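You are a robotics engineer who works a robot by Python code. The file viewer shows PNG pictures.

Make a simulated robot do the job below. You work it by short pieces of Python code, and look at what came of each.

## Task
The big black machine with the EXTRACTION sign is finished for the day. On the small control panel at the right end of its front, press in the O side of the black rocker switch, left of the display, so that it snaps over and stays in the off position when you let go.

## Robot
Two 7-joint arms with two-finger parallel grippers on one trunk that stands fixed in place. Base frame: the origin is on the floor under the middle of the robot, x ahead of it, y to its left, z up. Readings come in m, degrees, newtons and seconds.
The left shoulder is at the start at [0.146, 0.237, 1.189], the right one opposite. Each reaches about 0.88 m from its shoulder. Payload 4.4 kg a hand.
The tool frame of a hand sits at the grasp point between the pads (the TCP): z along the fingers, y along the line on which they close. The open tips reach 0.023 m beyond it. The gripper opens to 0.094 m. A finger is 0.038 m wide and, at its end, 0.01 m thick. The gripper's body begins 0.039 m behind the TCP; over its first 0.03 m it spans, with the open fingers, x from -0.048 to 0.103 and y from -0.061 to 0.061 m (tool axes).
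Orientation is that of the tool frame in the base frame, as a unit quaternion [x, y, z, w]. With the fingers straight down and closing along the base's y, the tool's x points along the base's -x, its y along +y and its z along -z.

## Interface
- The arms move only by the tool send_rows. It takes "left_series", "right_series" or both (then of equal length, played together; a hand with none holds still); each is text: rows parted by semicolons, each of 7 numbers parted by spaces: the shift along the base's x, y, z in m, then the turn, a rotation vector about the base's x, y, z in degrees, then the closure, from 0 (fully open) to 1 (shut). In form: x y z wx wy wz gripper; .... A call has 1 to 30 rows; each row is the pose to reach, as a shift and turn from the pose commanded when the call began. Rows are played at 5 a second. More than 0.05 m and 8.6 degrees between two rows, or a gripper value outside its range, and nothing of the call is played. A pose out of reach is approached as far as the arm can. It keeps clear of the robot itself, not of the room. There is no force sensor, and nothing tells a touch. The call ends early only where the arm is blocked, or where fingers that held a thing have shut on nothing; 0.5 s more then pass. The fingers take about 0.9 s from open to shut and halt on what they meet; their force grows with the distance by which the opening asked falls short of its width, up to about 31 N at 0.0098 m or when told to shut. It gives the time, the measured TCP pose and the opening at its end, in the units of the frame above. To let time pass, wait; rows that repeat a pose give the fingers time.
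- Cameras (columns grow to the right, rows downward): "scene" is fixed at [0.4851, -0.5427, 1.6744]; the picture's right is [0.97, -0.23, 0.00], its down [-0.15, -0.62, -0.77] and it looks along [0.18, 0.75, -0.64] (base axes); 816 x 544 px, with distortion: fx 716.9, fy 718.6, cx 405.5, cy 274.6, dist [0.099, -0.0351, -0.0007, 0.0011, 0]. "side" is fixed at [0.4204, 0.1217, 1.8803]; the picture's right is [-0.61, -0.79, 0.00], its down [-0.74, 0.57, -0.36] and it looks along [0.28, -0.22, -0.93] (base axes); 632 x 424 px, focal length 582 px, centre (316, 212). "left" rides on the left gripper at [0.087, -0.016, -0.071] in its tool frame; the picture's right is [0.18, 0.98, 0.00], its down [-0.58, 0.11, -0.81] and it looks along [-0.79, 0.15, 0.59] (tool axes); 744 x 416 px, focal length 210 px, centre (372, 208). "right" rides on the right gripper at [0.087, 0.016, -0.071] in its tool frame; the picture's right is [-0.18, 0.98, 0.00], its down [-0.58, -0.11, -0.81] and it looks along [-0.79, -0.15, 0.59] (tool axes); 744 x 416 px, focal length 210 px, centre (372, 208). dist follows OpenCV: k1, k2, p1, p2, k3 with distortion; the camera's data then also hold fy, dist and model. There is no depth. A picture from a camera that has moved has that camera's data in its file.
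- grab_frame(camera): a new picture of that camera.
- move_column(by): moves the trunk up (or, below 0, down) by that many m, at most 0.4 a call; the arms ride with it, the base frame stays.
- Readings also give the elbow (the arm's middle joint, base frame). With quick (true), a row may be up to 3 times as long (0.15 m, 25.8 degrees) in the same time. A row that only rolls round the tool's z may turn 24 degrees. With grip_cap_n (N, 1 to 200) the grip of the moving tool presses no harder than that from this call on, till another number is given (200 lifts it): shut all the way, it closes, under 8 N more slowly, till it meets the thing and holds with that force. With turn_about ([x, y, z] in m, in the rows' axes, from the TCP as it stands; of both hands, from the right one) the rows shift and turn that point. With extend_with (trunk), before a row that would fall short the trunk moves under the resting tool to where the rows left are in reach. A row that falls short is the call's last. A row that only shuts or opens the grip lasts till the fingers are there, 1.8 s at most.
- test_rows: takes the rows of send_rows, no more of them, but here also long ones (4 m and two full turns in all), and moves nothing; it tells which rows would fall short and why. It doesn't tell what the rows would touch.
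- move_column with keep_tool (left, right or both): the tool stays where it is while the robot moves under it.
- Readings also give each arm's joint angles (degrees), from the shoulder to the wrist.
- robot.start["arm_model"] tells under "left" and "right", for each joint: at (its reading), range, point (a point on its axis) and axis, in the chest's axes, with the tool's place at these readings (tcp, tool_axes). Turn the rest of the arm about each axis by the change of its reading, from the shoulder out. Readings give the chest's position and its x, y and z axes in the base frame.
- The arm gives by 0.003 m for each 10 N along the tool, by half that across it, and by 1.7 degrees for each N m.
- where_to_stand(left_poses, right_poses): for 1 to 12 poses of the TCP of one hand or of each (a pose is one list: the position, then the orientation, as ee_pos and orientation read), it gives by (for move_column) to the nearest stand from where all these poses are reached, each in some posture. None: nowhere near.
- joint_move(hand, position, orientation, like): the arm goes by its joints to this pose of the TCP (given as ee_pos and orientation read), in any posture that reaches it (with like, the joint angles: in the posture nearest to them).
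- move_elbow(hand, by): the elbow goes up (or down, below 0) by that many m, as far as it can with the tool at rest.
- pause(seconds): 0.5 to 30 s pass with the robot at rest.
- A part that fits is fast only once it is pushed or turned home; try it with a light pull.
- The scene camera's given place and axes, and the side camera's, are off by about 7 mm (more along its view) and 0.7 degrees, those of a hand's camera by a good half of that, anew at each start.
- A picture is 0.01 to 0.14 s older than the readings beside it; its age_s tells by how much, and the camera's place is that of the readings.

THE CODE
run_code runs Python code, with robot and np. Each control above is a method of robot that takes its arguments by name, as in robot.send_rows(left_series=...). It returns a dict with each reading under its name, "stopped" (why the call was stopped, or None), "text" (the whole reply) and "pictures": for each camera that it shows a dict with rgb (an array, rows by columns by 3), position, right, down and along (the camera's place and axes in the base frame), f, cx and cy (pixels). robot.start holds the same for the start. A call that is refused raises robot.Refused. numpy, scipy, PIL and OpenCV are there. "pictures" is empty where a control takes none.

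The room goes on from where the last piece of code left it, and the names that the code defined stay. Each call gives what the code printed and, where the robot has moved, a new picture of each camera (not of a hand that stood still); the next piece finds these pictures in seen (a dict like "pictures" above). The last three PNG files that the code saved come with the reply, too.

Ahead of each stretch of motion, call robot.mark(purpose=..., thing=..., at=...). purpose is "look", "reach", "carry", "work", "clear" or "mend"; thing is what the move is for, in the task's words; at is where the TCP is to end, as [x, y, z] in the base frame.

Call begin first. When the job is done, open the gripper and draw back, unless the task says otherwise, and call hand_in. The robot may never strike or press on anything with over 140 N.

Request:
begin()

```text
The code runs in /workdir/runs/start0.
time: 0.0
left_ee_pos: [0.425, 0.1738, 1.2939]
left_orientation: [0.0, 1.0, 0.0, 0.001]
left_gripper_width: 0.094
left_joint angles: [105.7, 69.1, -35.9, 124.7, -51.7, 115.2, -87.5]
left_elbow: [0.4127, 0.4801, 1.2922]
right_ee_pos: [0.4127, -0.2013, 1.1961]
right_orientation: [0.0, 1.0, 0.0, 0.0]
right_gripper_width: 0.0941
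right_joint angles: [85.1, 70.0, -26.7, 137.2, -60.6, 113.2, -87.3]
right_elbow: [0.3976, -0.5124, 1.2076]
trunk travel left (down, up): [-0.182, 0.206]
chest position: [0.1001, 0.0012, 1.1747]
chest axes: [[0.9635, -0.0004, -0.2676], [0.0004, 1.0, 0.0], [0.2676, -0.0001, 0.9635]]
at 0 s; pictures: scene, right, left, side
```

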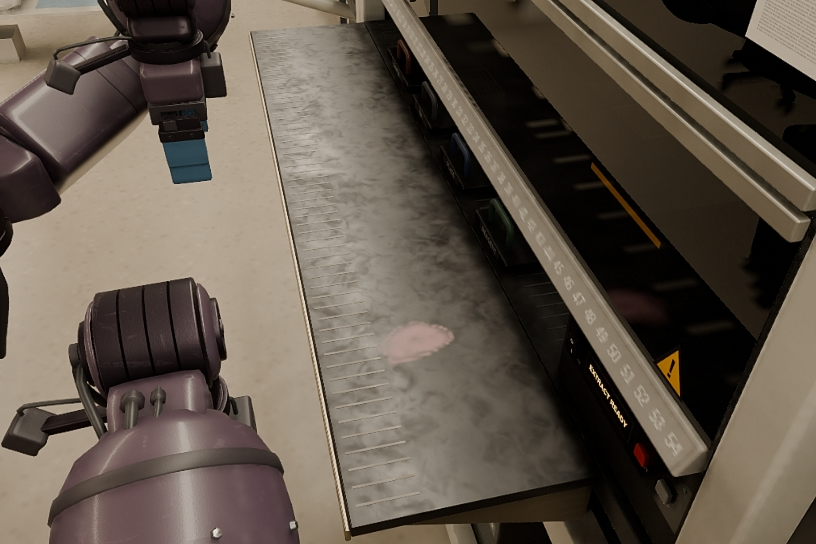

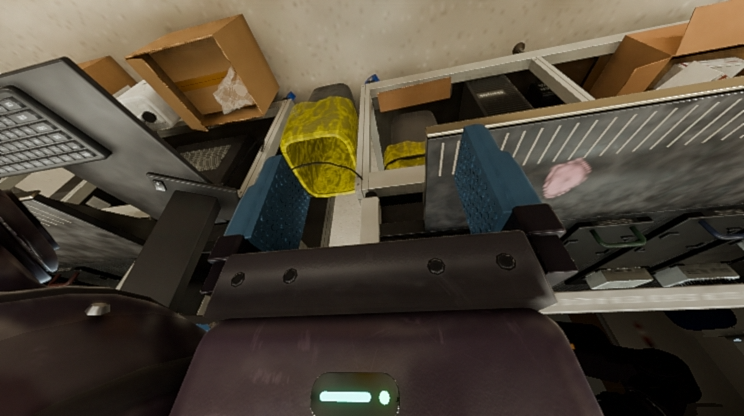

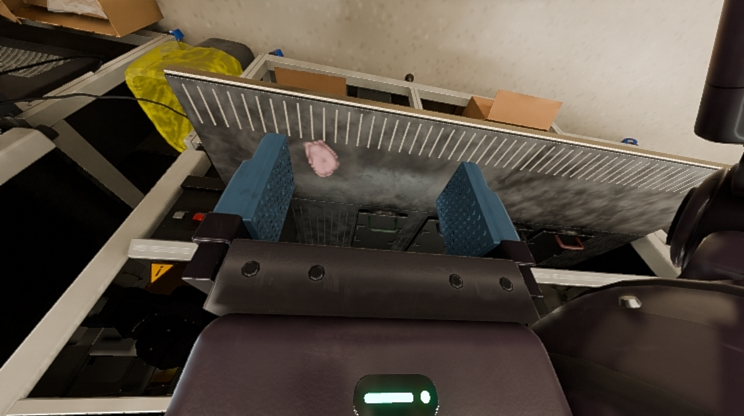

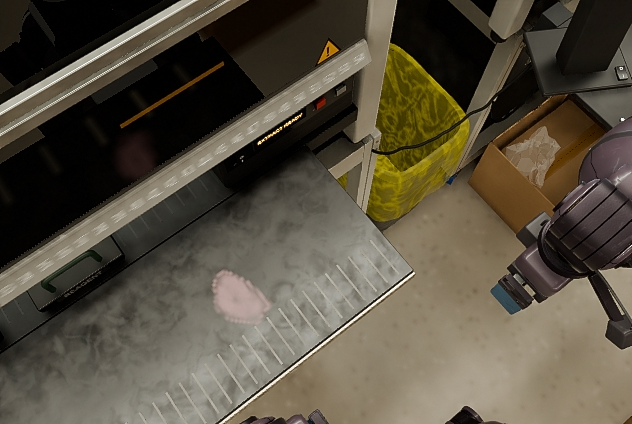

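```python
from PIL import Image
import cv2
P=robot.start['pictures']
print(robot.start.keys())
for k,v in P.items():
    print(k,{a:(b if a!='rgb' else b.shape) for a,b in v.items()})
def crop(img,box,s,name,gamma=1.0):
    im=np.array(img)[box[1]:box[3],box[0]:box[2]].astype(float)/255
    im=(im**gamma*255).astype(np.uint8)
    im=cv2.resize(im,None,fx=s,fy=s,interpolation=cv2.INTER_CUBIC)
    Image.fromarray(im).save(name)
crop(P['scene']['rgb'],(540,300,720,520),5,'a.png',0.5)
crop(P['side']['rgb'],(210,70,370,200),6,'b.png',0.5)
print(robot.start['arm_model'])
```

```text
dict_keys(['stopped', 'text', 'time', 'left_ee_pos', 'left_orientation', 'left_gripper_width', 'left_joint angles', 'left_elbow', 'right_ee_pos', 'right_orientation', 'right_gripper_width', 'right_joint angles', 'right_elbow', 'trunk travel left (down, up)', 'chest position', 'chest axes', 'pictures', 'arm_model'])
scene {'position': array([ 0.4851, -0.5427,  1.6744]), 'right': array([ 0.9725, -0.2327,  0.    ]), 'down': array([-0.1492, -0.6233, -0.7676]), 'along': array([ 0.1786,  0.7465, -0.6409]), 'f': 716.9, 'cx': 405.5, 'cy': 274.6, 'fy': 718.6, 'dist': array([ 0.099 , -0.0351, -0.0007,  0.0011,  0.    ]), 'model': 'radial', 'age_s': 0.112, 'rgb': (544, 816, 3)}
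right {'position': array([ 0.3251, -0.1834,  1.2664]), 'right': array([0.1836, 0.983 , 0.    ]), 'down': array([ 0.5809, -0.1085,  0.8066]), 'along': array([ 0.7929, -0.1481, -0.591 ]), 'f': 210.1, 'cx': 372.0, 'cy': 208.0, 'age_s': 0.048, 'rgb': (416, 744, 3)}
left {'position': array([0.338 , 0.1579, 1.3643]), 'right': array([-1.835e-01,  9.830e-01,  5.000e-04]), 'down': array([0.5812, 0.1081, 0.8066]), 'along': array([ 0.7928,  0.1482, -0.5911]), 'f': 210.1, 'cx': 372.0, 'cy': 208.0, 'age_s': 0.051, 'rgb': (416, 744, 3)}
side {'position': array([0.4204, 0.1217, 1.8803]), 'right': array([-0.6116, -0.7912,  0.    ]), 'down': array([-0.7382,  0.5707, -0.3596]), 'along': array([ 0.2845, -0.2199, -0.9331]), 'f': 582.5, 'cx': 316.0, 'cy': 212.0, 'age_s': 0.088, 'rgb': (424, 632, 3)}
{'left': {'at': [105.67, 69.14, -35.94, 124.69, -51.73, 115.16, -87.5], 'range': [[-66.0, 170.0], [-23.0, 147.0], [-147.0, 147.0], [2.0, 144.0], [-164.0, 164.0], [-115.0, 115.0], [-172.0, 172.0]], 'point': [[0.02, 0.1708, 0.0], [0.041, 0.2366, 0.0265], [0.1077, 0.3156, 0.0705], [0.2704, 0.4804, 0.1972], [0.2731, 0.3877, 0.2652], [0.2375, 0.1752, 0.3591], [0.2522, 0.1752, 0.3061]], 'axis': [[0.0, -0.9553, -0.2955], [-0.2702, -0.2845, 0.9198], [-0.5934, -0.7032, -0.3918], [0.7725, -0.3606, -0.5227], [0.1517, 0.9041, -0.3995], [0.9626, -0.0433, 0.2675], [-0.2677, 0.0004, 0.9635]], 'slides': [False, False, False, False, False, False, False], 'tcp': [0.2808, 0.1752, 0.2031], 'tool_axes': [[-0.9635, -0.0002, -0.2677], [-0.0001, 1.0, -0.0005], [0.2677, -0.0004, -0.9635]]}, 'right': {'at': [85.07, 70.02, -26.65, 137.18, -60.58, 113.16, -87.26], 'range': [[-66.0, 170.0], [-23.0, 147.0], [-147.0, 147.0], [2.0, 144.0], [-164.0, 164.0], [-115.0, 115.0], [-172.0, 172.0]], 'point': [[0.02, -0.1708, 0.0], [0.0418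, -0.2389, 0.0191], [0.1094, -0.3261, 0.04], [0.2808, -0.5134, 0.1122], [0.2876, -0.4167, 0.174], [0.253, -0.2008, 0.2604], [0.2677, -0.2008, 0.2074]], 'axis': [[0.0, -0.9553, 0.2955], [-0.086, -0.2944, -0.9518], [0.6019, -0.7767, 0.1859], [-0.671, -0.3657, 0.645], [-0.1472, 0.9183, 0.3675], [-0.9626, -0.0475, -0.2667], [0.267, 0.0001, -0.9637]], 'slides': [False, False, False, False, False, False, False], 'tcp': [0.2963, -0.2008, 0.1043], 'tool_axes': [[-0.9637, 0.0003, -0.267], [0.0003, 1.0, 0.0002], [0.267, 0.0001, -0.9637]]}}
at 0 s; pictures: a.png, b.png
```

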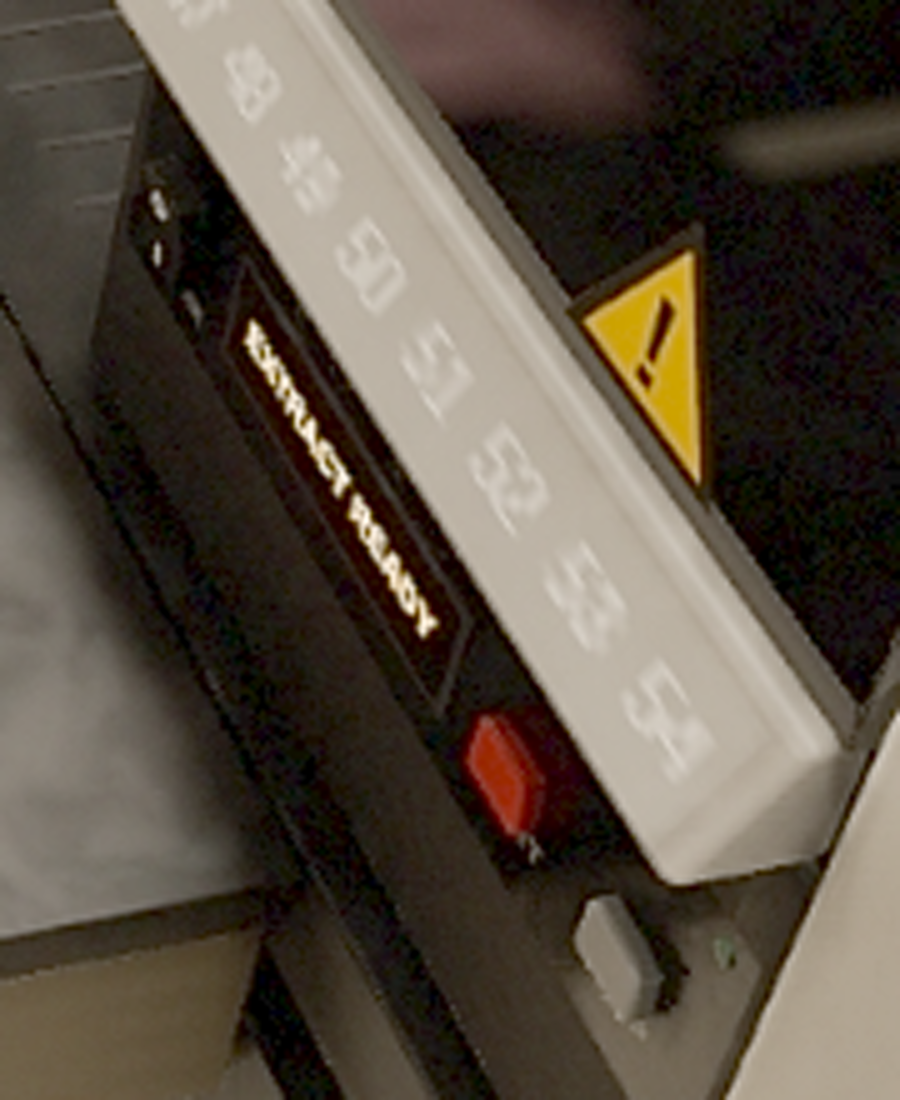

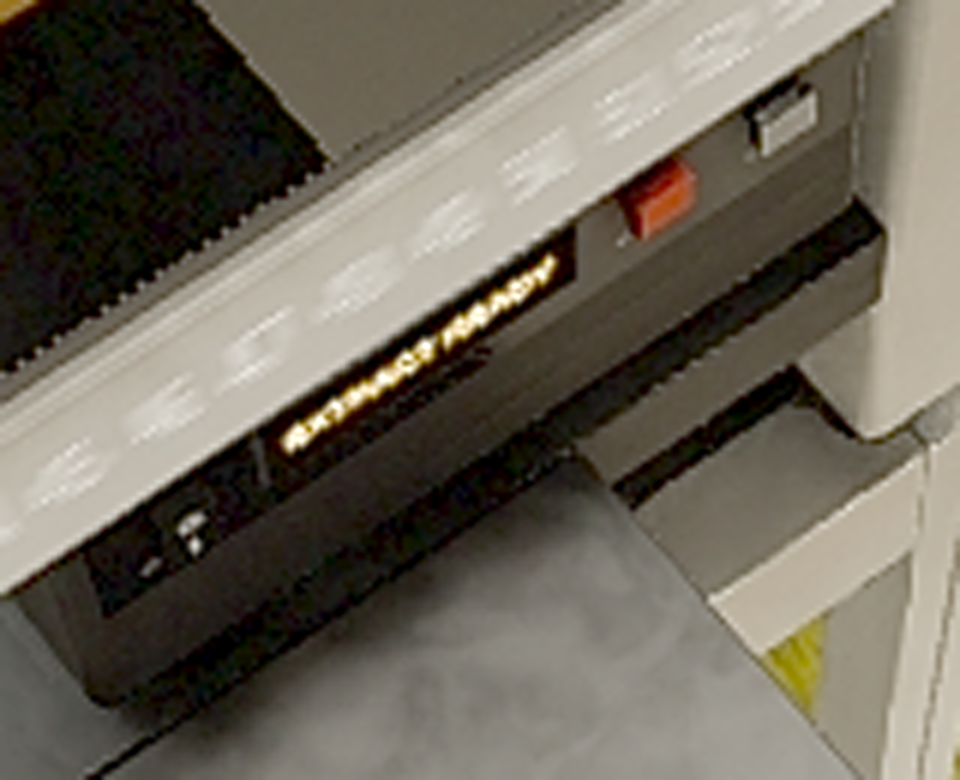

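```python
def ray(c,uv):
    u,v=uv
    if 'dist' in c:
        K=np.array([[c['f'],0,c['cx']],[0,c['fy'],c['cy']],[0,0,1]])
        x,y=cv2.undistortPoints(np.array([[[u,v]]],float),K,np.array(c['dist']))[0,0]
    else:
        x,y=(u-c['cx'])/c['f'],(v-c['cy'])/c['f']
    d=np.array(c['along'])+x*np.array(c['right'])+y*np.array(c['down'])
    return np.array(c['position']),d/np.linalg.norm(d)
def proj(c,p):
    d=np.array(p)-c['position']
    x,y,z=d@c['right'],d@c['down'],d@c['along']
    if 'dist' in c:
        K=np.array([[c['f'],0,c['cx']],[0,c['fy'],c['cy']],[0,0,1]])
        return cv2.projectPoints(np.array([[x,y,z]]),np.zeros(3),np.zeros(3),K,np.array(c['dist']))[0][0,0]
    return np.array([c['cx']+c['f']*x/z,c['cy']+c['f']*y/z])
def tri(*obs):
    A=np.zeros((3,3));b=np.zeros(3);R=[ray(c,uv) for c,uv in obs]
    for o,d in R:
        M=np.eye(3)-np.outer(d,d);A+=M;b+=M@o
    p=np.linalg.solve(A,b)
    return p,[np.linalg.norm(np.cross(p-o,d)) for o,d in R]
S,D=P['scene'],P['side']
sa=lambda x,y:(540+(x+.5)/5-.5,300+(y+.5)/5-.5)
sb=lambda x,y:(210+(x+.5)/6-.5,70+(y+.5)/6-.5)
np.set_printoptions(precision=4,suppress=True)
for n,a,b in [('O',sa(158,205),sb(193,522)),('I',sa(157,253),sb(196,547)),('E',sa(252,337),sb(290,440)),('Y',sa(430,628),sb(550,266)),('red',sa(495,778),sb(664,207)),('grey',sa(610,960),sb(787,130)),('tri top',sa(695,248),(329,39)),('shelfcorner',(346,533),(414,273)),('shelf back',(592,478),sb(575,450)),('rail end',sa(670,883),(369,58))]:
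    print(n,*tri((S,a),(D,b)))
crop(P['scene']['rgb'],(555,320,600,375),18,'a.png',0.45)
crop(P['side']['rgb'],(220,138,265,178),20,'b.png',0.45)
crop(P['left']['rgb'],(120,170,300,300),6,'c.png',0.45)
```

```text
O [ 0.7975 -0.029   1.0998] [np.float64(0.001246478264499154), np.float64(0.0012464782644990955)]
I [ 0.7995 -0.0287  1.0835] [np.float64(0.0016280788120669732), np.float64(0.0016280788120668962)]
E [ 0.8055 -0.0634  1.0912] [np.float64(0.0012398014303503756), np.float64(0.0012398014303505115)]
Y [ 0.8048 -0.1456  1.0932] [np.float64(0.0015052786388680055), np.float64(0.001505278638868242)]
red [ 0.801  -0.1801  1.092 ] [np.float64(0.0012914206444778053), np.float64(0.0012914206444777044)]
grey [ 0.8013 -0.2206  1.0913] [np.float64(0.002403677086752068), np.float64(0.0024036770867519987)]
tri top [ 0.7968 -0.1902  1.2479] [np.float64(0.0011361665183444696), np.float64(0.0011361665183446078)]
shelfcorner [ 0.5167 -0.1432  1.0031] [np.float64(0.0019955832264613982), np.float64(0.001995583226461429)]
shelf back [ 0.7892 -0.1432  1.0091] [np.float64(0.003278427121285823), np.float64(0.0032784271212855194)]
rail end [ 0.7784 -0.253   1.1705] [np.float64(0.0010357310096833507), np.float64(0.0010357310096832499)]
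at 0 s; pictures: a.png, b.png, c.png
```

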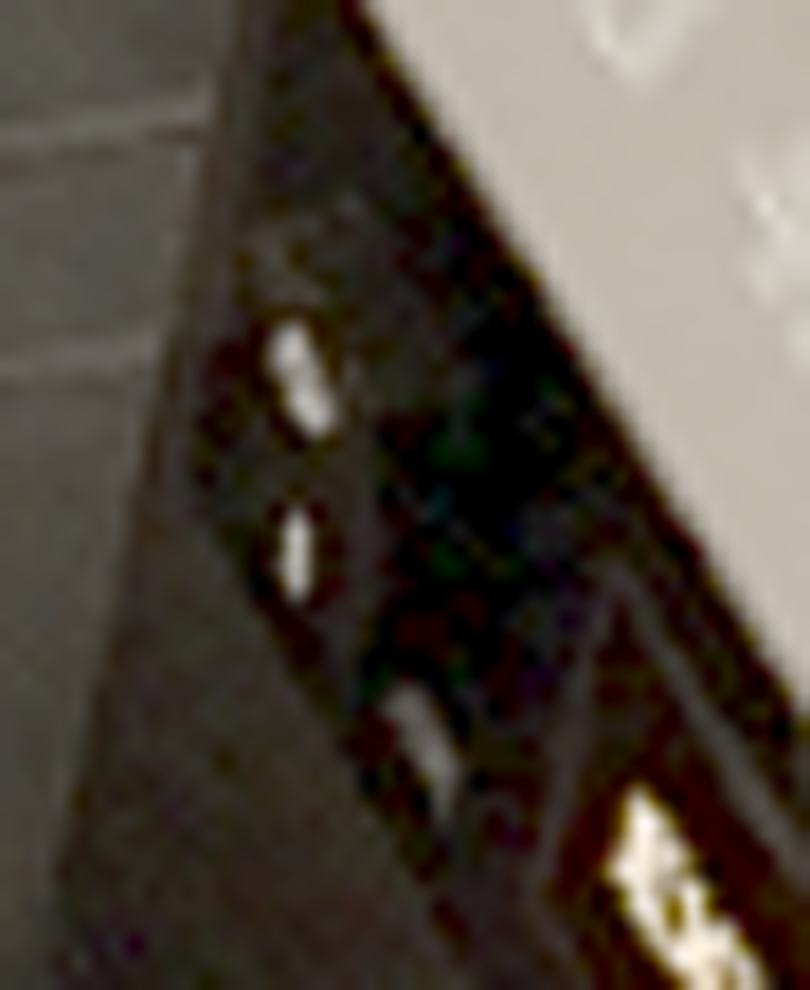

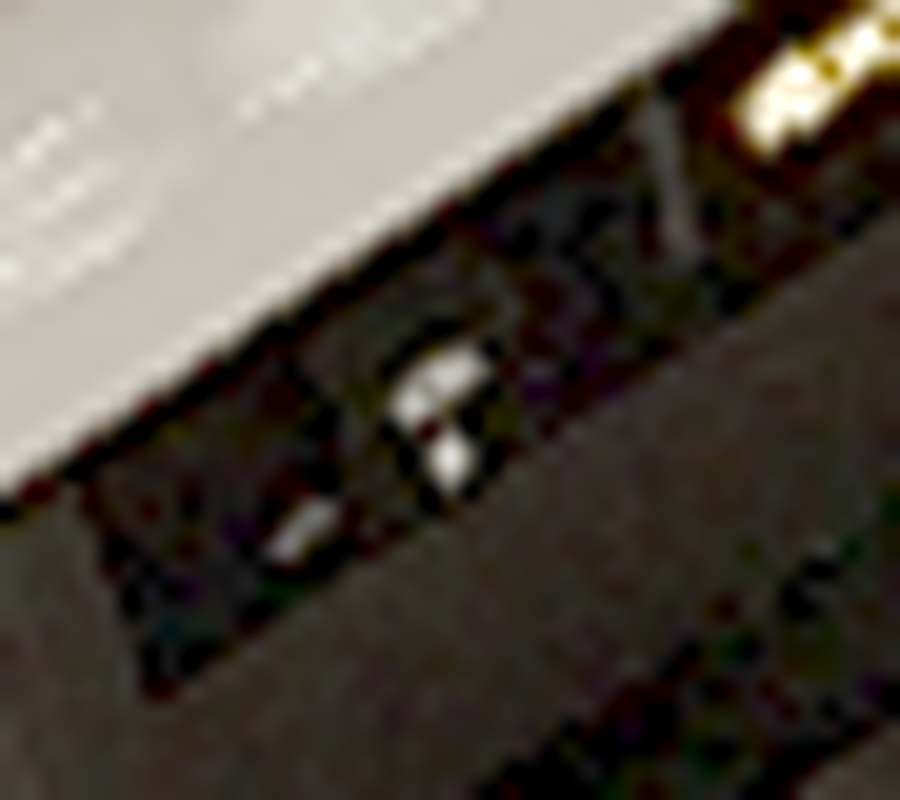

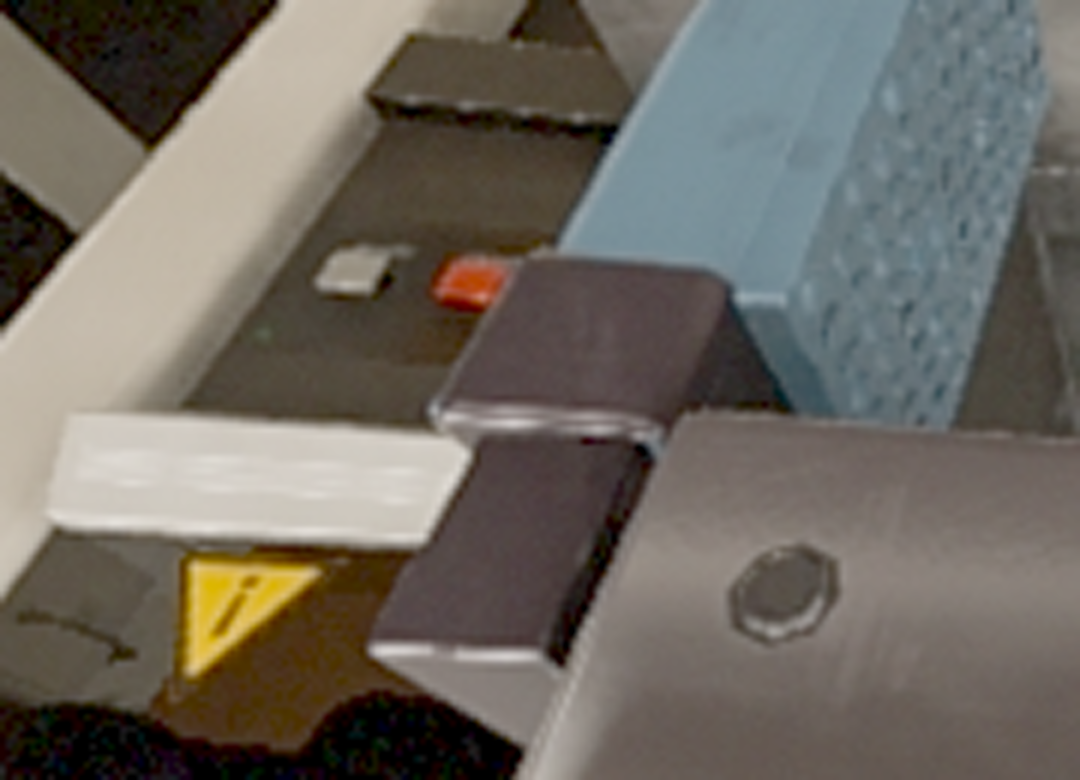

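```python
from scipy.spatial.transform import Rotation as Rot
def onplane(c,uv,ax,val):
    o,d=ray(c,uv);return o+d*(val-o[ax])/d[ax]
crop(S['rgb'],(20,0,260,200),4,'a.png',0.6)
crop(D['rgb'],(470,180,632,370),5,'b.png',0.6)
crop(S['rgb'],(640,400,760,520),8,'c.png',0.7)
for uv in [(45,80),(72,95),(82,75),(50,60)]: print('lcam',onplane(S,uv,1,0.145)-np.array(robot.start['left_ee_pos']))
for uv in [(173,183),(212,180)]: print('ltip',onplane(S,uv,1,0.1738-0.057)-np.array(robot.start['left_ee_pos']))
for uv in [sa(670,883),sa(825,855),sa(845,760),sa(815,755)]: print('rail end',onplane(S,uv,1,-0.253))
def rows(sh,rv,g0,g1,n):
    out=[]
    for i in range(1,n+1):
        t=i/n
        out.append(' '.join('%.5f'%v for v in list(np.array(sh)*t)+list(np.array(rv)*t)+[g0+(g1-g0)*t]))
    return ';'.join(out)
for h in ['left','right']:
    sh=np.array([0.775,-0.029,1.10])-robot.start[h+'_ee_pos']
    print(h,robot.test_rows(**{h+'_series':rows(sh,[0,-55,0],0,1,12)})['text'])
```

```text
lcam [-0.1135 -0.0288  0.0862]
lcam [-0.0956 -0.0288  0.07  ]
lcam [-0.0817 -0.0288  0.0882]
lcam [-0.1038 -0.0288  0.1041]
ltip [-0.024  -0.057  -0.0184]
ltip [ 0.0139 -0.057  -0.0201]
rail end [ 0.7774 -0.253   1.1702]
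rail end [ 0.8049 -0.253   1.1693]
rail end [ 0.8009 -0.253   1.1956]
rail end [ 0.7949 -0.253   1.1986]
left every row is in reach
right every row is in reach
at 0 s; pictures: scene, side, a.png, b.png, c.png
```

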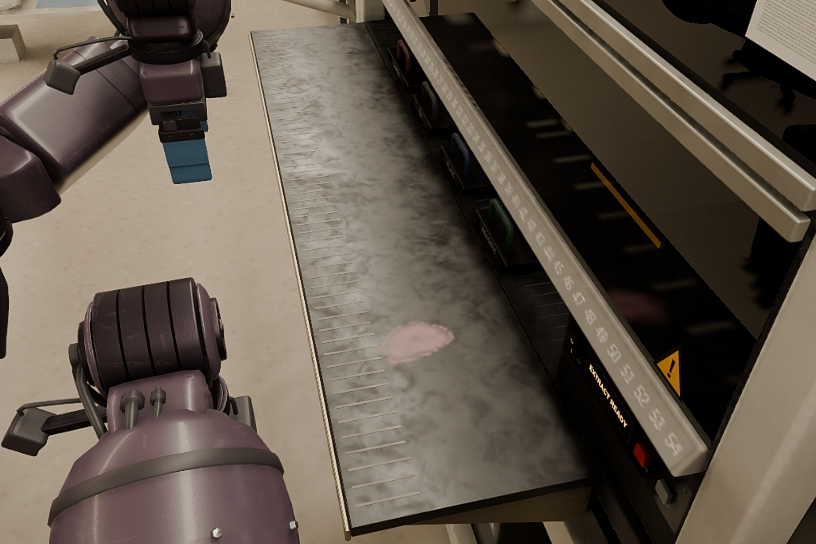

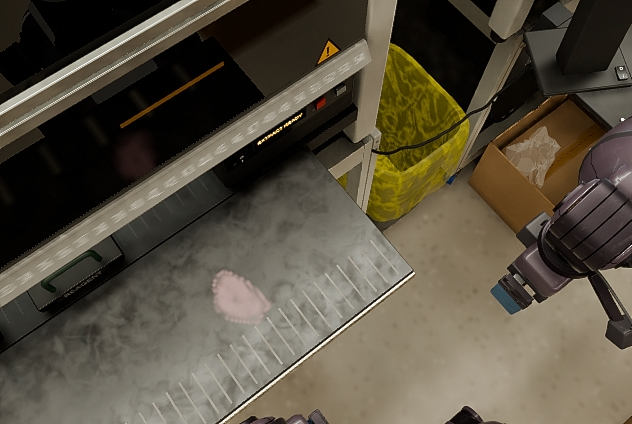

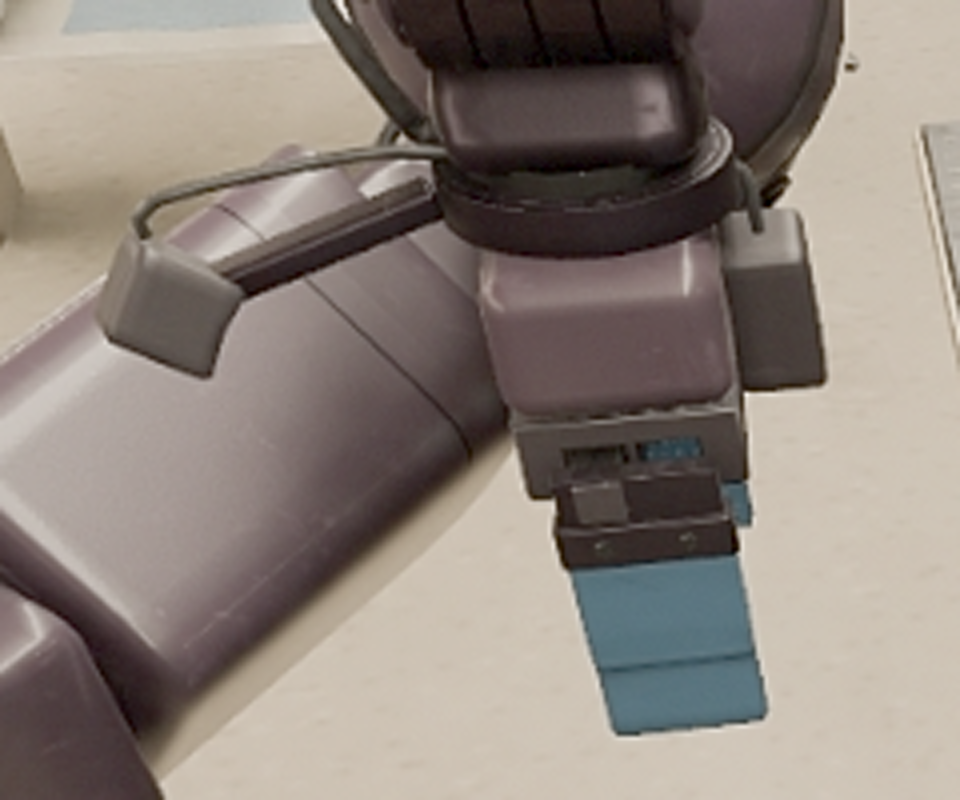

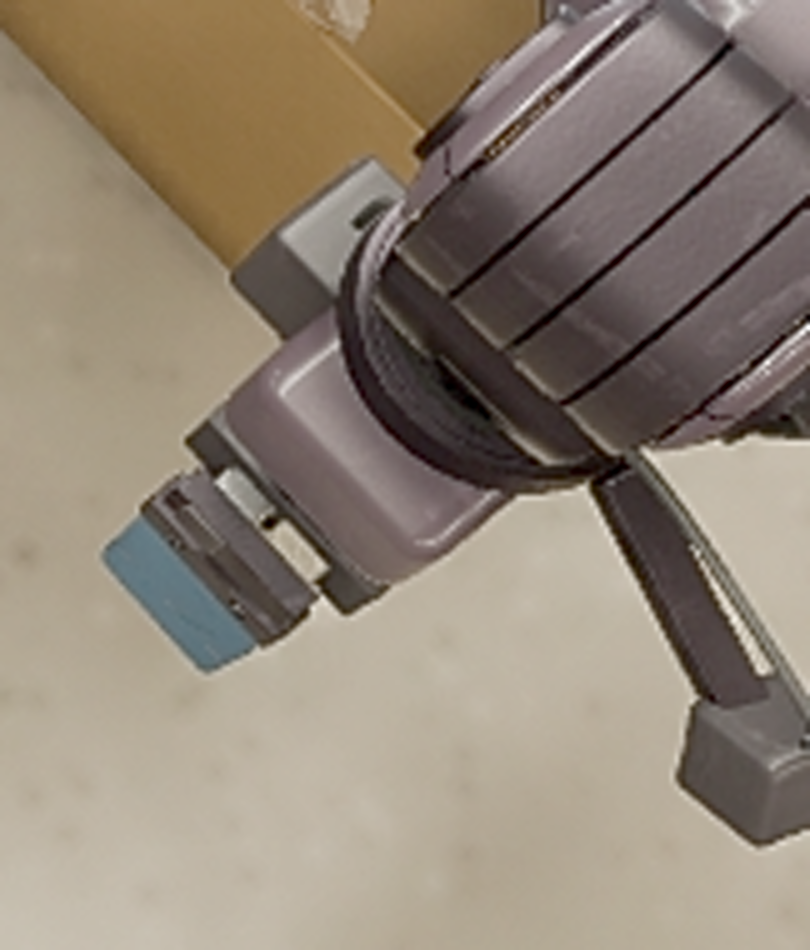

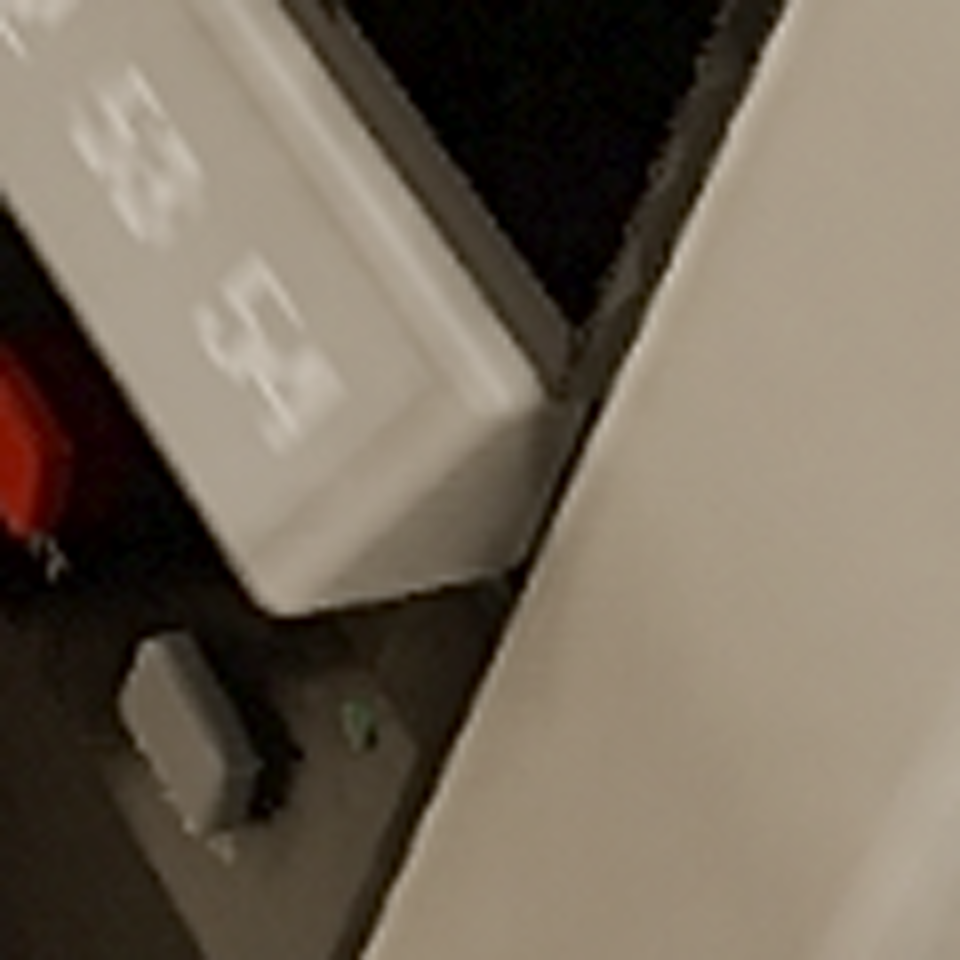

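```python
def smooth(sh,rv,g0,g1,n):
    out=[]
    for i in range(1,n+1):
        u=i/n;t=u*u*(3-2*u)
        out.append(' '.join('%.5f'%v for v in list(np.array(sh)*t)+list(np.array(rv)*t)+[g0+(g1-g0)*min(1,u*1.5)]))
    return ';'.join(out)
T1=np.array([0.706,-0.029,1.136])
robot.mark(purpose='reach',thing='O side of the black rocker switch',at=T1.tolist())
r=robot.send_rows(right_series=smooth(T1-robot.start['right_ee_pos'],[0,-60,0],0,1,12))
print(r['text'])
```

```text
time: 2.9
left_ee_pos: [0.4249, 0.1739, 1.2939]
left_orientation: [0.0, 1.0, 0.0, 0.001]
left_gripper_width: 0.094
left_joint angles: [105.9, 69.1, -35.9, 124.7, -51.6, 115.2, -87.4]
left_elbow: [0.4141, 0.4819, 1.2891]
right_ee_pos: [0.7066, -0.0293, 1.136]
right_orientation: [-0.003, 0.866, 0.002, 0.5]
right_gripper_width: 0.0
right_joint angles: [98.5, 46.5, -68.0, 109.2, -147.1, 86.1, -95.9]
right_elbow: [0.4995, -0.3682, 1.1947]
right joints allow a turn about the tool's z of: [290.0, -130.0]
trunk travel left (down, up): [-0.182, 0.206]
chest position: [0.1, -0.0, 1.1724]
chest axes: [[0.963, 0.0001, -0.2696], [-0.0001, 1.0, 0.0], [0.2696, 0.0, 0.963]]
at 3 s; pictures: scene, right, side
```

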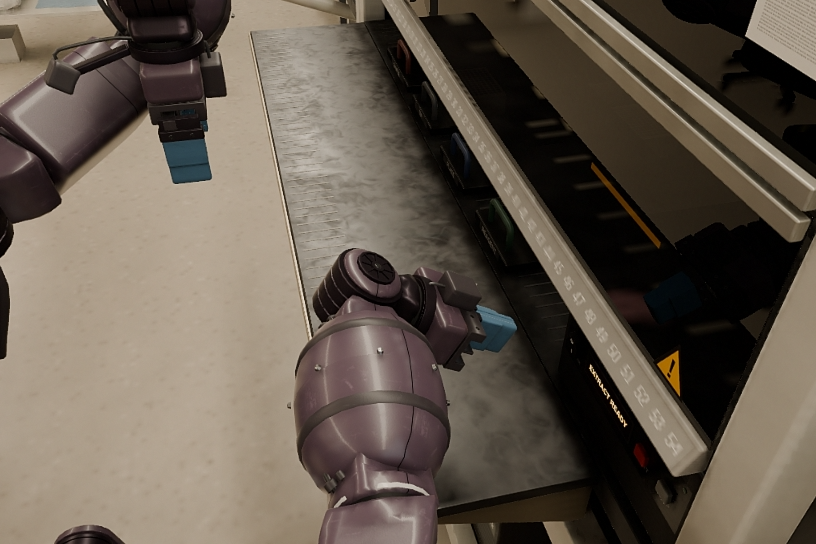

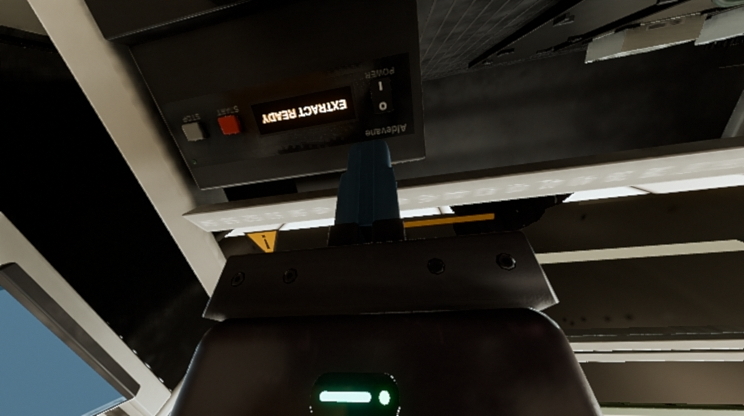

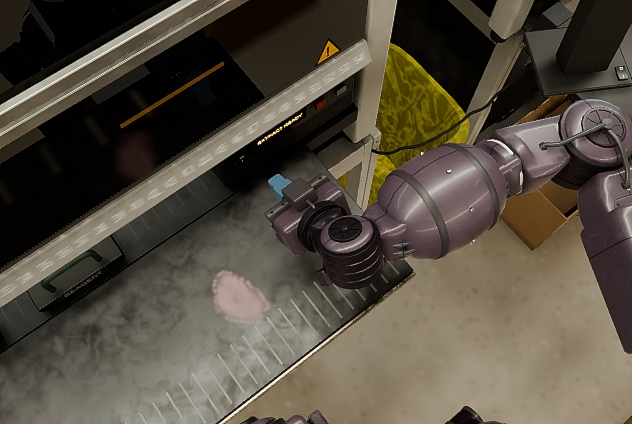

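```python
V1=dict(seen); r1=r
def toolpt(r,p,h='right'):
    return np.array(r[h+'_ee_pos'])+Rot.from_quat(r[h+'_orientation']).apply(p)
def cropm(c,box,s,name,gamma,pts=(),rot=False):
    im=np.array(c['rgb'])[box[1]:box[3],box[0]:box[2]].astype(float)/255
    im=(im**gamma*255).astype(np.uint8)
    im=np.ascontiguousarray(cv2.resize(im,None,fx=s,fy=s,interpolation=cv2.INTER_CUBIC))
    for p in pts:
        uv=proj(c,p);q=(uv-np.array(box[:2])+.5)*s-.5
        cv2.circle(im,(int(round(q[0])),int(round(q[1]))),3,(255,0,0),-1)
        print(name,np.round(p,4),uv,q)
    if rot: im=im[::-1,::-1]
    Image.fromarray(im).save(name)
tips=[toolpt(r,[x,y,0.023]) for x in(-.019,.019) for y in (-.01,.01)]
O=np.array([0.7975,-0.029,1.0998]);I=np.array([0.7995,-0.0287,1.0835])
cropm(V1['scene'],(460,290,600,380),8,'a.png',0.55,tips+[O,I])
cropm(V1['side'],(220,135,310,215),11,'b.png',0.55,tips+[O,I])
cropm(V1['right'],(320,45,430,185),7,'c.png',0.45,tips+[O,I])
```

```text
a.png [ 0.7361 -0.0391  1.141 ] [525.2319 329.5469] [525.3552 319.8752]
a.png [ 0.7359 -0.0191  1.141 ] [518.4403 316.9267] [471.0228 218.914 ]
a.png [ 0.7171 -0.0392  1.108 ] [505.4898 354.3209] [367.4182 518.0669]
a.png [ 0.7169 -0.0192  1.1081] [499.2229 341.503 ] [317.2836 415.5243]
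a.png [ 0.7975 -0.029   1.0998] [570.1575 341.0668] [884.7602 412.0344]
a.png [ 0.7995 -0.0287  1.0835] [569.6263 350.8084] [880.5108 489.9672]
b.png [ 0.7361 -0.0391  1.141 ] [268.9327 169.8807] [543.2601 388.6874]
b.png [ 0.7359 -0.0191  1.141 ] [257.367  177.9253] [416.0372 477.1788]
b.png [ 0.7171 -0.0392  1.108 ] [278.4719 189.0259] [648.1908 599.2849]
b.png [ 0.7169 -0.0192  1.1081] [267.3074 196.9287] [525.3811 686.2154]
b.png [ 0.7975 -0.029   1.0998] [241.302  155.8682] [239.3217 234.55  ]
b.png [ 0.7995 -0.0287  1.0835] [241.6671 159.8663] [243.3381 278.5292]
c.png [ 0.7361 -0.0391  1.141 ] [362.7734 189.9129] [ 302.4139 1017.3901]
c.png [ 0.7359 -0.0191  1.141 ] [391.8009 186.3258] [505.6063 992.2804]
c.png [ 0.7171 -0.0392  1.108 ] [347.392  144.5301] [194.744  699.7108]
c.png [ 0.7169 -0.0192  1.1081] [383.8663 138.7405] [450.0638 659.1833]
c.png [ 0.7975 -0.029   1.0998] [374.7453 120.7017] [386.2174 532.9121]
c.png [ 0.7995 -0.0287  1.0835] [372.2983 100.0054] [369.0884 388.0376]
at 3 s; pictures: a.png, b.png, c.png
```

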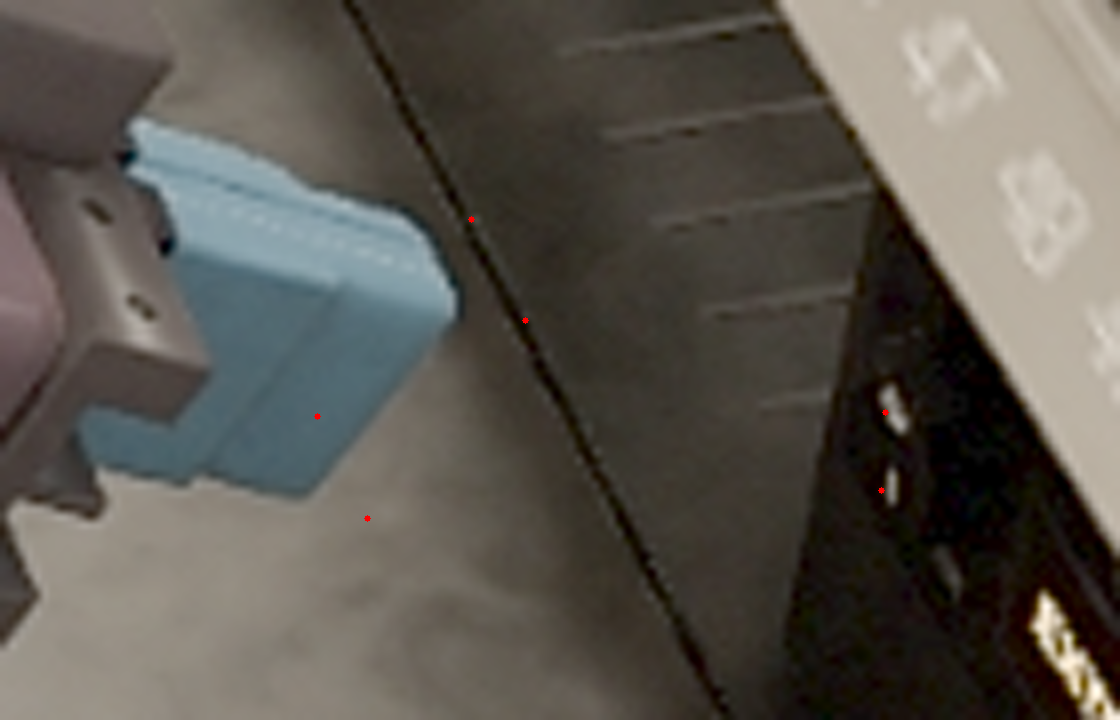

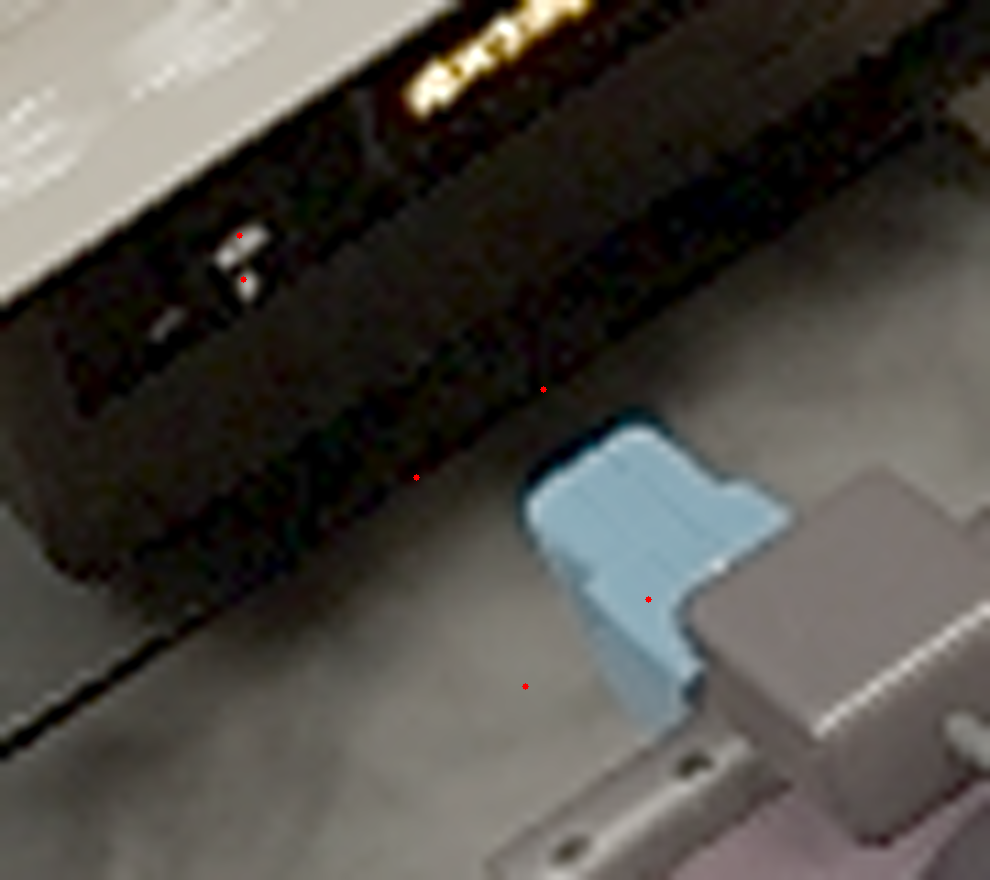

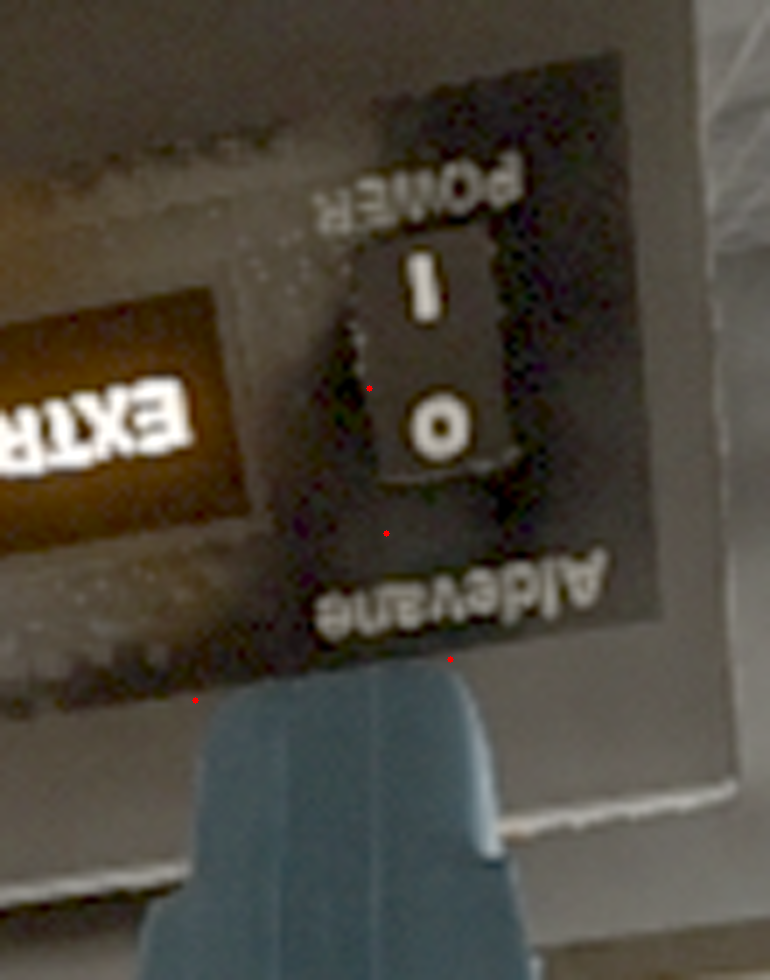

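```python
from scipy.optimize import least_squares
def un(box,s): return lambda x,y:(box[0]+(x+.5)/s-.5,box[1]+(y+.5)/s-.5)
ua,ub,uc=un((460,290),8),un((220,135),11),un((320,45),7)
def cen(c,uv,w,h,f):
    x0,y0=int(round(uv[0]))-w,int(round(uv[1]))-h
    im=c['rgb'][y0:y0+2*h+1,x0:x0+2*w+1].astype(float);m=f(im).astype(float)
    yy,xx=np.mgrid[:2*h+1,:2*w+1]
    return (x0+(m*xx).sum()/m.sum(),y0+(m*yy).sum()/m.sum())
cropm(V1['right'],(160,60,370,270),5,'c.png',0.6)
yel=lambda im:(im[...,0]>100)&(im[...,2]<0.4*im[...,0])
ty=[cen(V1['scene'],(670,372),16,28,yel),cen(V1['side'],(328,52),16,16,yel),cen(V1['right'],(265,241),22,14,yel)]
print(ty)
la=un((20,0),4);lb=un((470,180),5)
r0=robot.start
known=[('scene',V1['scene'],ua(464,305),toolpt(r1,[-.019,-.01,.023])),
('scene',V1['scene'],ua(408,207),toolpt(r1,[-.019,.01,.023])),
('scene',V1['scene'],ua(305,499),toolpt(r1,[.019,-.01,.023])),
('side',V1['side'],ub(642,413),toolpt(r1,[-.019,-.01,.023])),
('side',V1['side'],ub(517,499),toolpt(r1,[-.019,.01,.023])),
('right',V1['right'],uc(205,692),toolpt(r1,[.019,-.01,.023])),
('right',V1['right'],uc(460,652),toolpt(r1,[.019,.01,.023])),
('scene',S,la(614,737),toolpt(r0,[.019,-.057,.023],'left')),
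('scene',S,la(767,719),toolpt(r0,[-.019,-.057,.023],'left'))]
free={'O':[('scene',V1['scene'],ua(893,408)),('side',V1['side'],ub(242,244)),('right',V1['right'],uc(441,428))],
'I':[('scene',V1['scene'],ua(891,486)),('side',V1['side'],ub(247,286)),('right',V1['right'],uc(424,287))],
'E':[('scene',S,sa(252,337)),('side',D,sb(290,440)),('right',V1['right'],uc(160,414))],
'tri':[('scene',V1['scene'],ty[0]),('side',V1['side'],ty[1]),('right',V1['right'],ty[2])],
'red':[('scene',S,sa(495,778)),('side',D,sb(664,209)),('right',V1['right'],(228.5,125))],
'corner':[('scene',S,(346,533)),('side',D,(414,273)),('right',P['right'],(426,133))]}
cams=['scene','side','right']
def adj(c,e):
    M=np.array([c['right'],c['down'],c['along']]).T
    M2=M@Rot.from_rotvec(e[3:]).as_matrix()
    d=dict(c);d['position']=c['position']+M@e[:3];d['right'],d['down'],d['along']=M2.T
    return d
def solve():
    names=list(free)
    x0=np.concatenate([np.zeros(18)]+[tri(*[(c,uv) for _,c,uv in free[n]])[0] for n in names])
    def res(x):
        E={k:x[6*i:6*i+6] for i,k in enumerate(cams)};o=[]
        for k in cams:
            s=0.6 if k=='right' else 1
            o+=list(E[k]/(s*np.array([.005,.005,.008,.009,.009,.009])))
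        for k,c,uv,p in known:o+=list((proj(adj(c,E[k]),p)-uv)/(1.2 if k=='right' else 0.7))
        for j,n in enumerate(names):
            for k,c,uv in free[n]:o+=list((proj(adj(c,E[k]),x[18+3*j:21+3*j])-uv)/(0.4 if n in 'OI' else 1.2))
        return np.array(o)
    s=least_squares(res,x0,loss='soft_l1',x_scale=0.01)
    C=np.linalg.inv(s.jac.T@s.jac)
    for j,n in enumerate(names):print(n,s.x[18+3*j:21+3*j],np.sqrt(np.diag(C))[18+3*j:21+3*j])
    print(s.x[:18].reshape(3,6));print(np.round(s.fun,1))
    return {k:s.x[6*i:6*i+6] for i,k in enumerate(cams)},{n:s.x[18+3*j:21+3*j] for j,n in enumerate(names)}
E,X=solve()
cr=adj(V1['right'],E['right'])
for uv in [uc(380,485),uc(520,455)]:print('top',onplane(cr,uv,0,X['O'][0]-.001))
for uv in [uc(355,248),uc(490,222)]:print('bot',onplane(cr,uv,0,X['I'][0]+.001))
```

```text
[(np.float64(671.2510638297872), np.float64(370.15531914893614)), (np.float64(327.92857142857144), np.float64(51.30952380952381)), (np.float64(264.1801075268817), np.float64(239.80645161290323))]
O [ 0.8129 -0.0224  1.0889] [0.0008 0.0006 0.0007]
I [ 0.8152 -0.0224  1.0726] [0.0009 0.0006 0.0008]
E [ 0.8204 -0.0591  1.0809] [0.0014 0.0011 0.0012]
tri [ 0.8112 -0.1871  1.2137] [0.0013 0.0013 0.0016]
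red [ 0.8158 -0.1775  1.081 ] [0.0013 0.0012 0.0013]
corner [ 0.5264 -0.1388  0.9872] [0.0013 0.0015 0.0028]
[[ 0.0028  0.0037 -0.0033  0.0024  0.006  -0.0037]
 [-0.0045  0.0003 -0.0039  0.0036 -0.0095  0.0038]
 [-0.0009  0.      0.0019  0.002   0.0006 -0.002 ]]
[ 0.6  0.7 -0.4  0.3  0.7 -0.4 -0.9  0.1 -0.5  0.4 -1.1  0.4 -0.3  0.
  0.4  0.4  0.1 -0.4 -0.1  0.3  0.4 -0.   0.2  0.9 -0.2  0.1 -0.3  0.4
 -0.1  0.3  0.5  0.2 -0.2 -0.1  0.2  0.1 -0.  -0.4 -0.1  0.1 -0.3 -0.1
 -0.1 -0.5  0.  -0.2 -0.3 -0.2  0.   0.2  0.7 -0.2  0.6 -0.  -0.1  0.3
  0.1 -0.1  0.4  0.1 -0.2  0.1  0.4 -0.4  0.3 -0.1 -0.2  0.3 -0.2 -0.
  0.2  0.3]
top [ 0.8119 -0.0311  1.0943]
top [ 0.8119 -0.0127  1.0937]
bot [ 0.8162 -0.0303  1.0669]
bot [ 0.8162 -0.0132  1.067 ]
at 3 s; pictures: c.png
```

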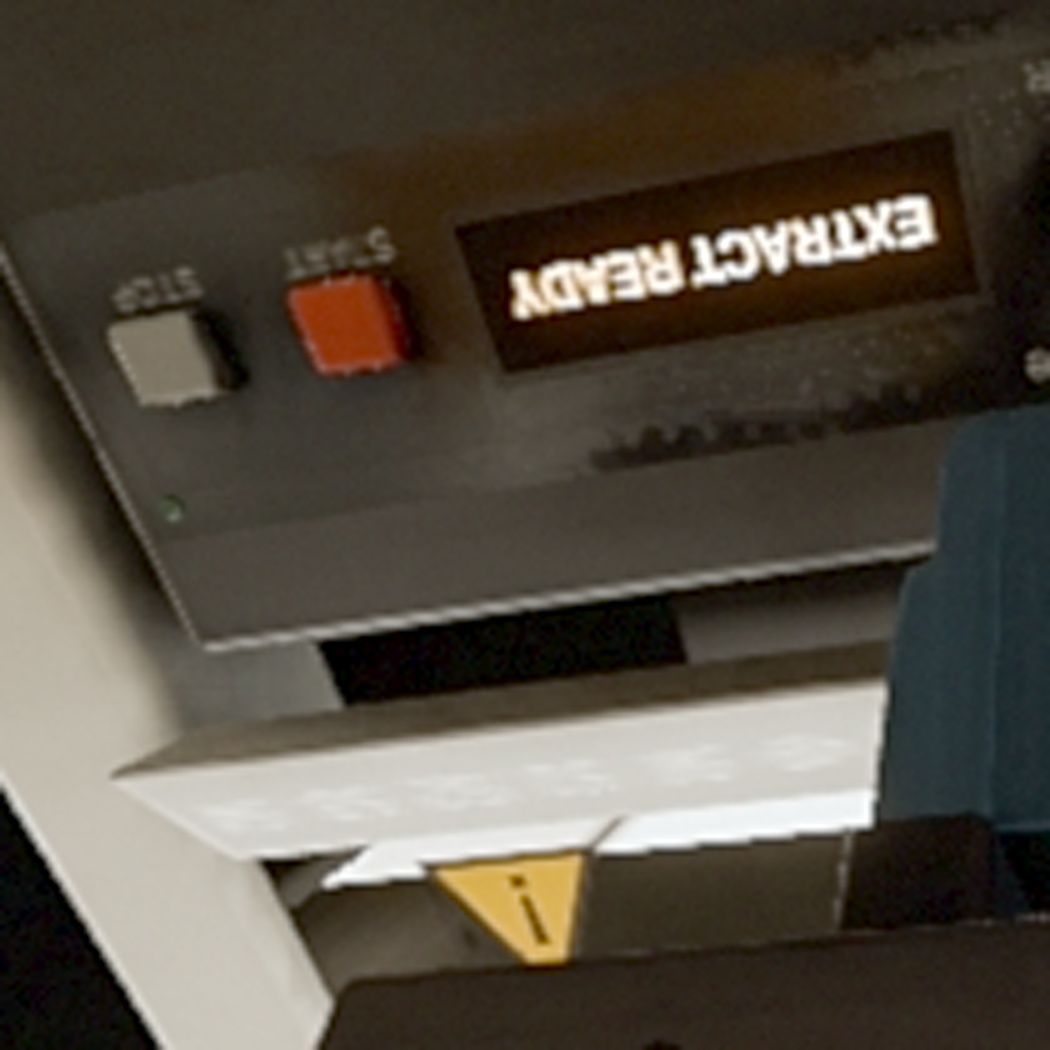

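```python
T2=np.array([0.7745,-0.0222,1.0850])
robot.mark(purpose='reach',thing='O side of the black rocker switch',at=T2.tolist())
r=robot.send_rows(right_series=smooth(T2-np.array(r1['right_ee_pos']),[0,0,0],1,1,5))
print(r['text']); r2=r
```

```text
time: 4.4
left_ee_pos: [0.4248, 0.1738, 1.294]
left_orientation: [0.0, 1.0, 0.0, 0.001]
left_gripper_width: 0.094
left_joint angles: [105.9, 69.1, -35.9, 124.7, -51.6, 115.2, -87.4]
left_elbow: [0.4141, 0.4819, 1.2891]
right_ee_pos: [0.7753, -0.0201, 1.0845]
right_orientation: [-0.002, 0.866, 0.002, 0.5]
right_gripper_width: 0.0
right_joint angles: [95.9, 41.4, -71.3, 94.8, -151.4, 75.3, -98.2]
right_elbow: [0.5053, -0.3458, 1.1702]
right joints allow a turn about the tool's z of: [290.0, -130.0]
trunk travel left (down, up): [-0.182, 0.206]
chest position: [0.1, -0.0, 1.1724]
chest axes: [[0.963, 0.0, -0.2696], [0.0, 1.0, 0.0], [0.2696, 0.0, 0.963]]
at 4 s; pictures: scene, right, side
```

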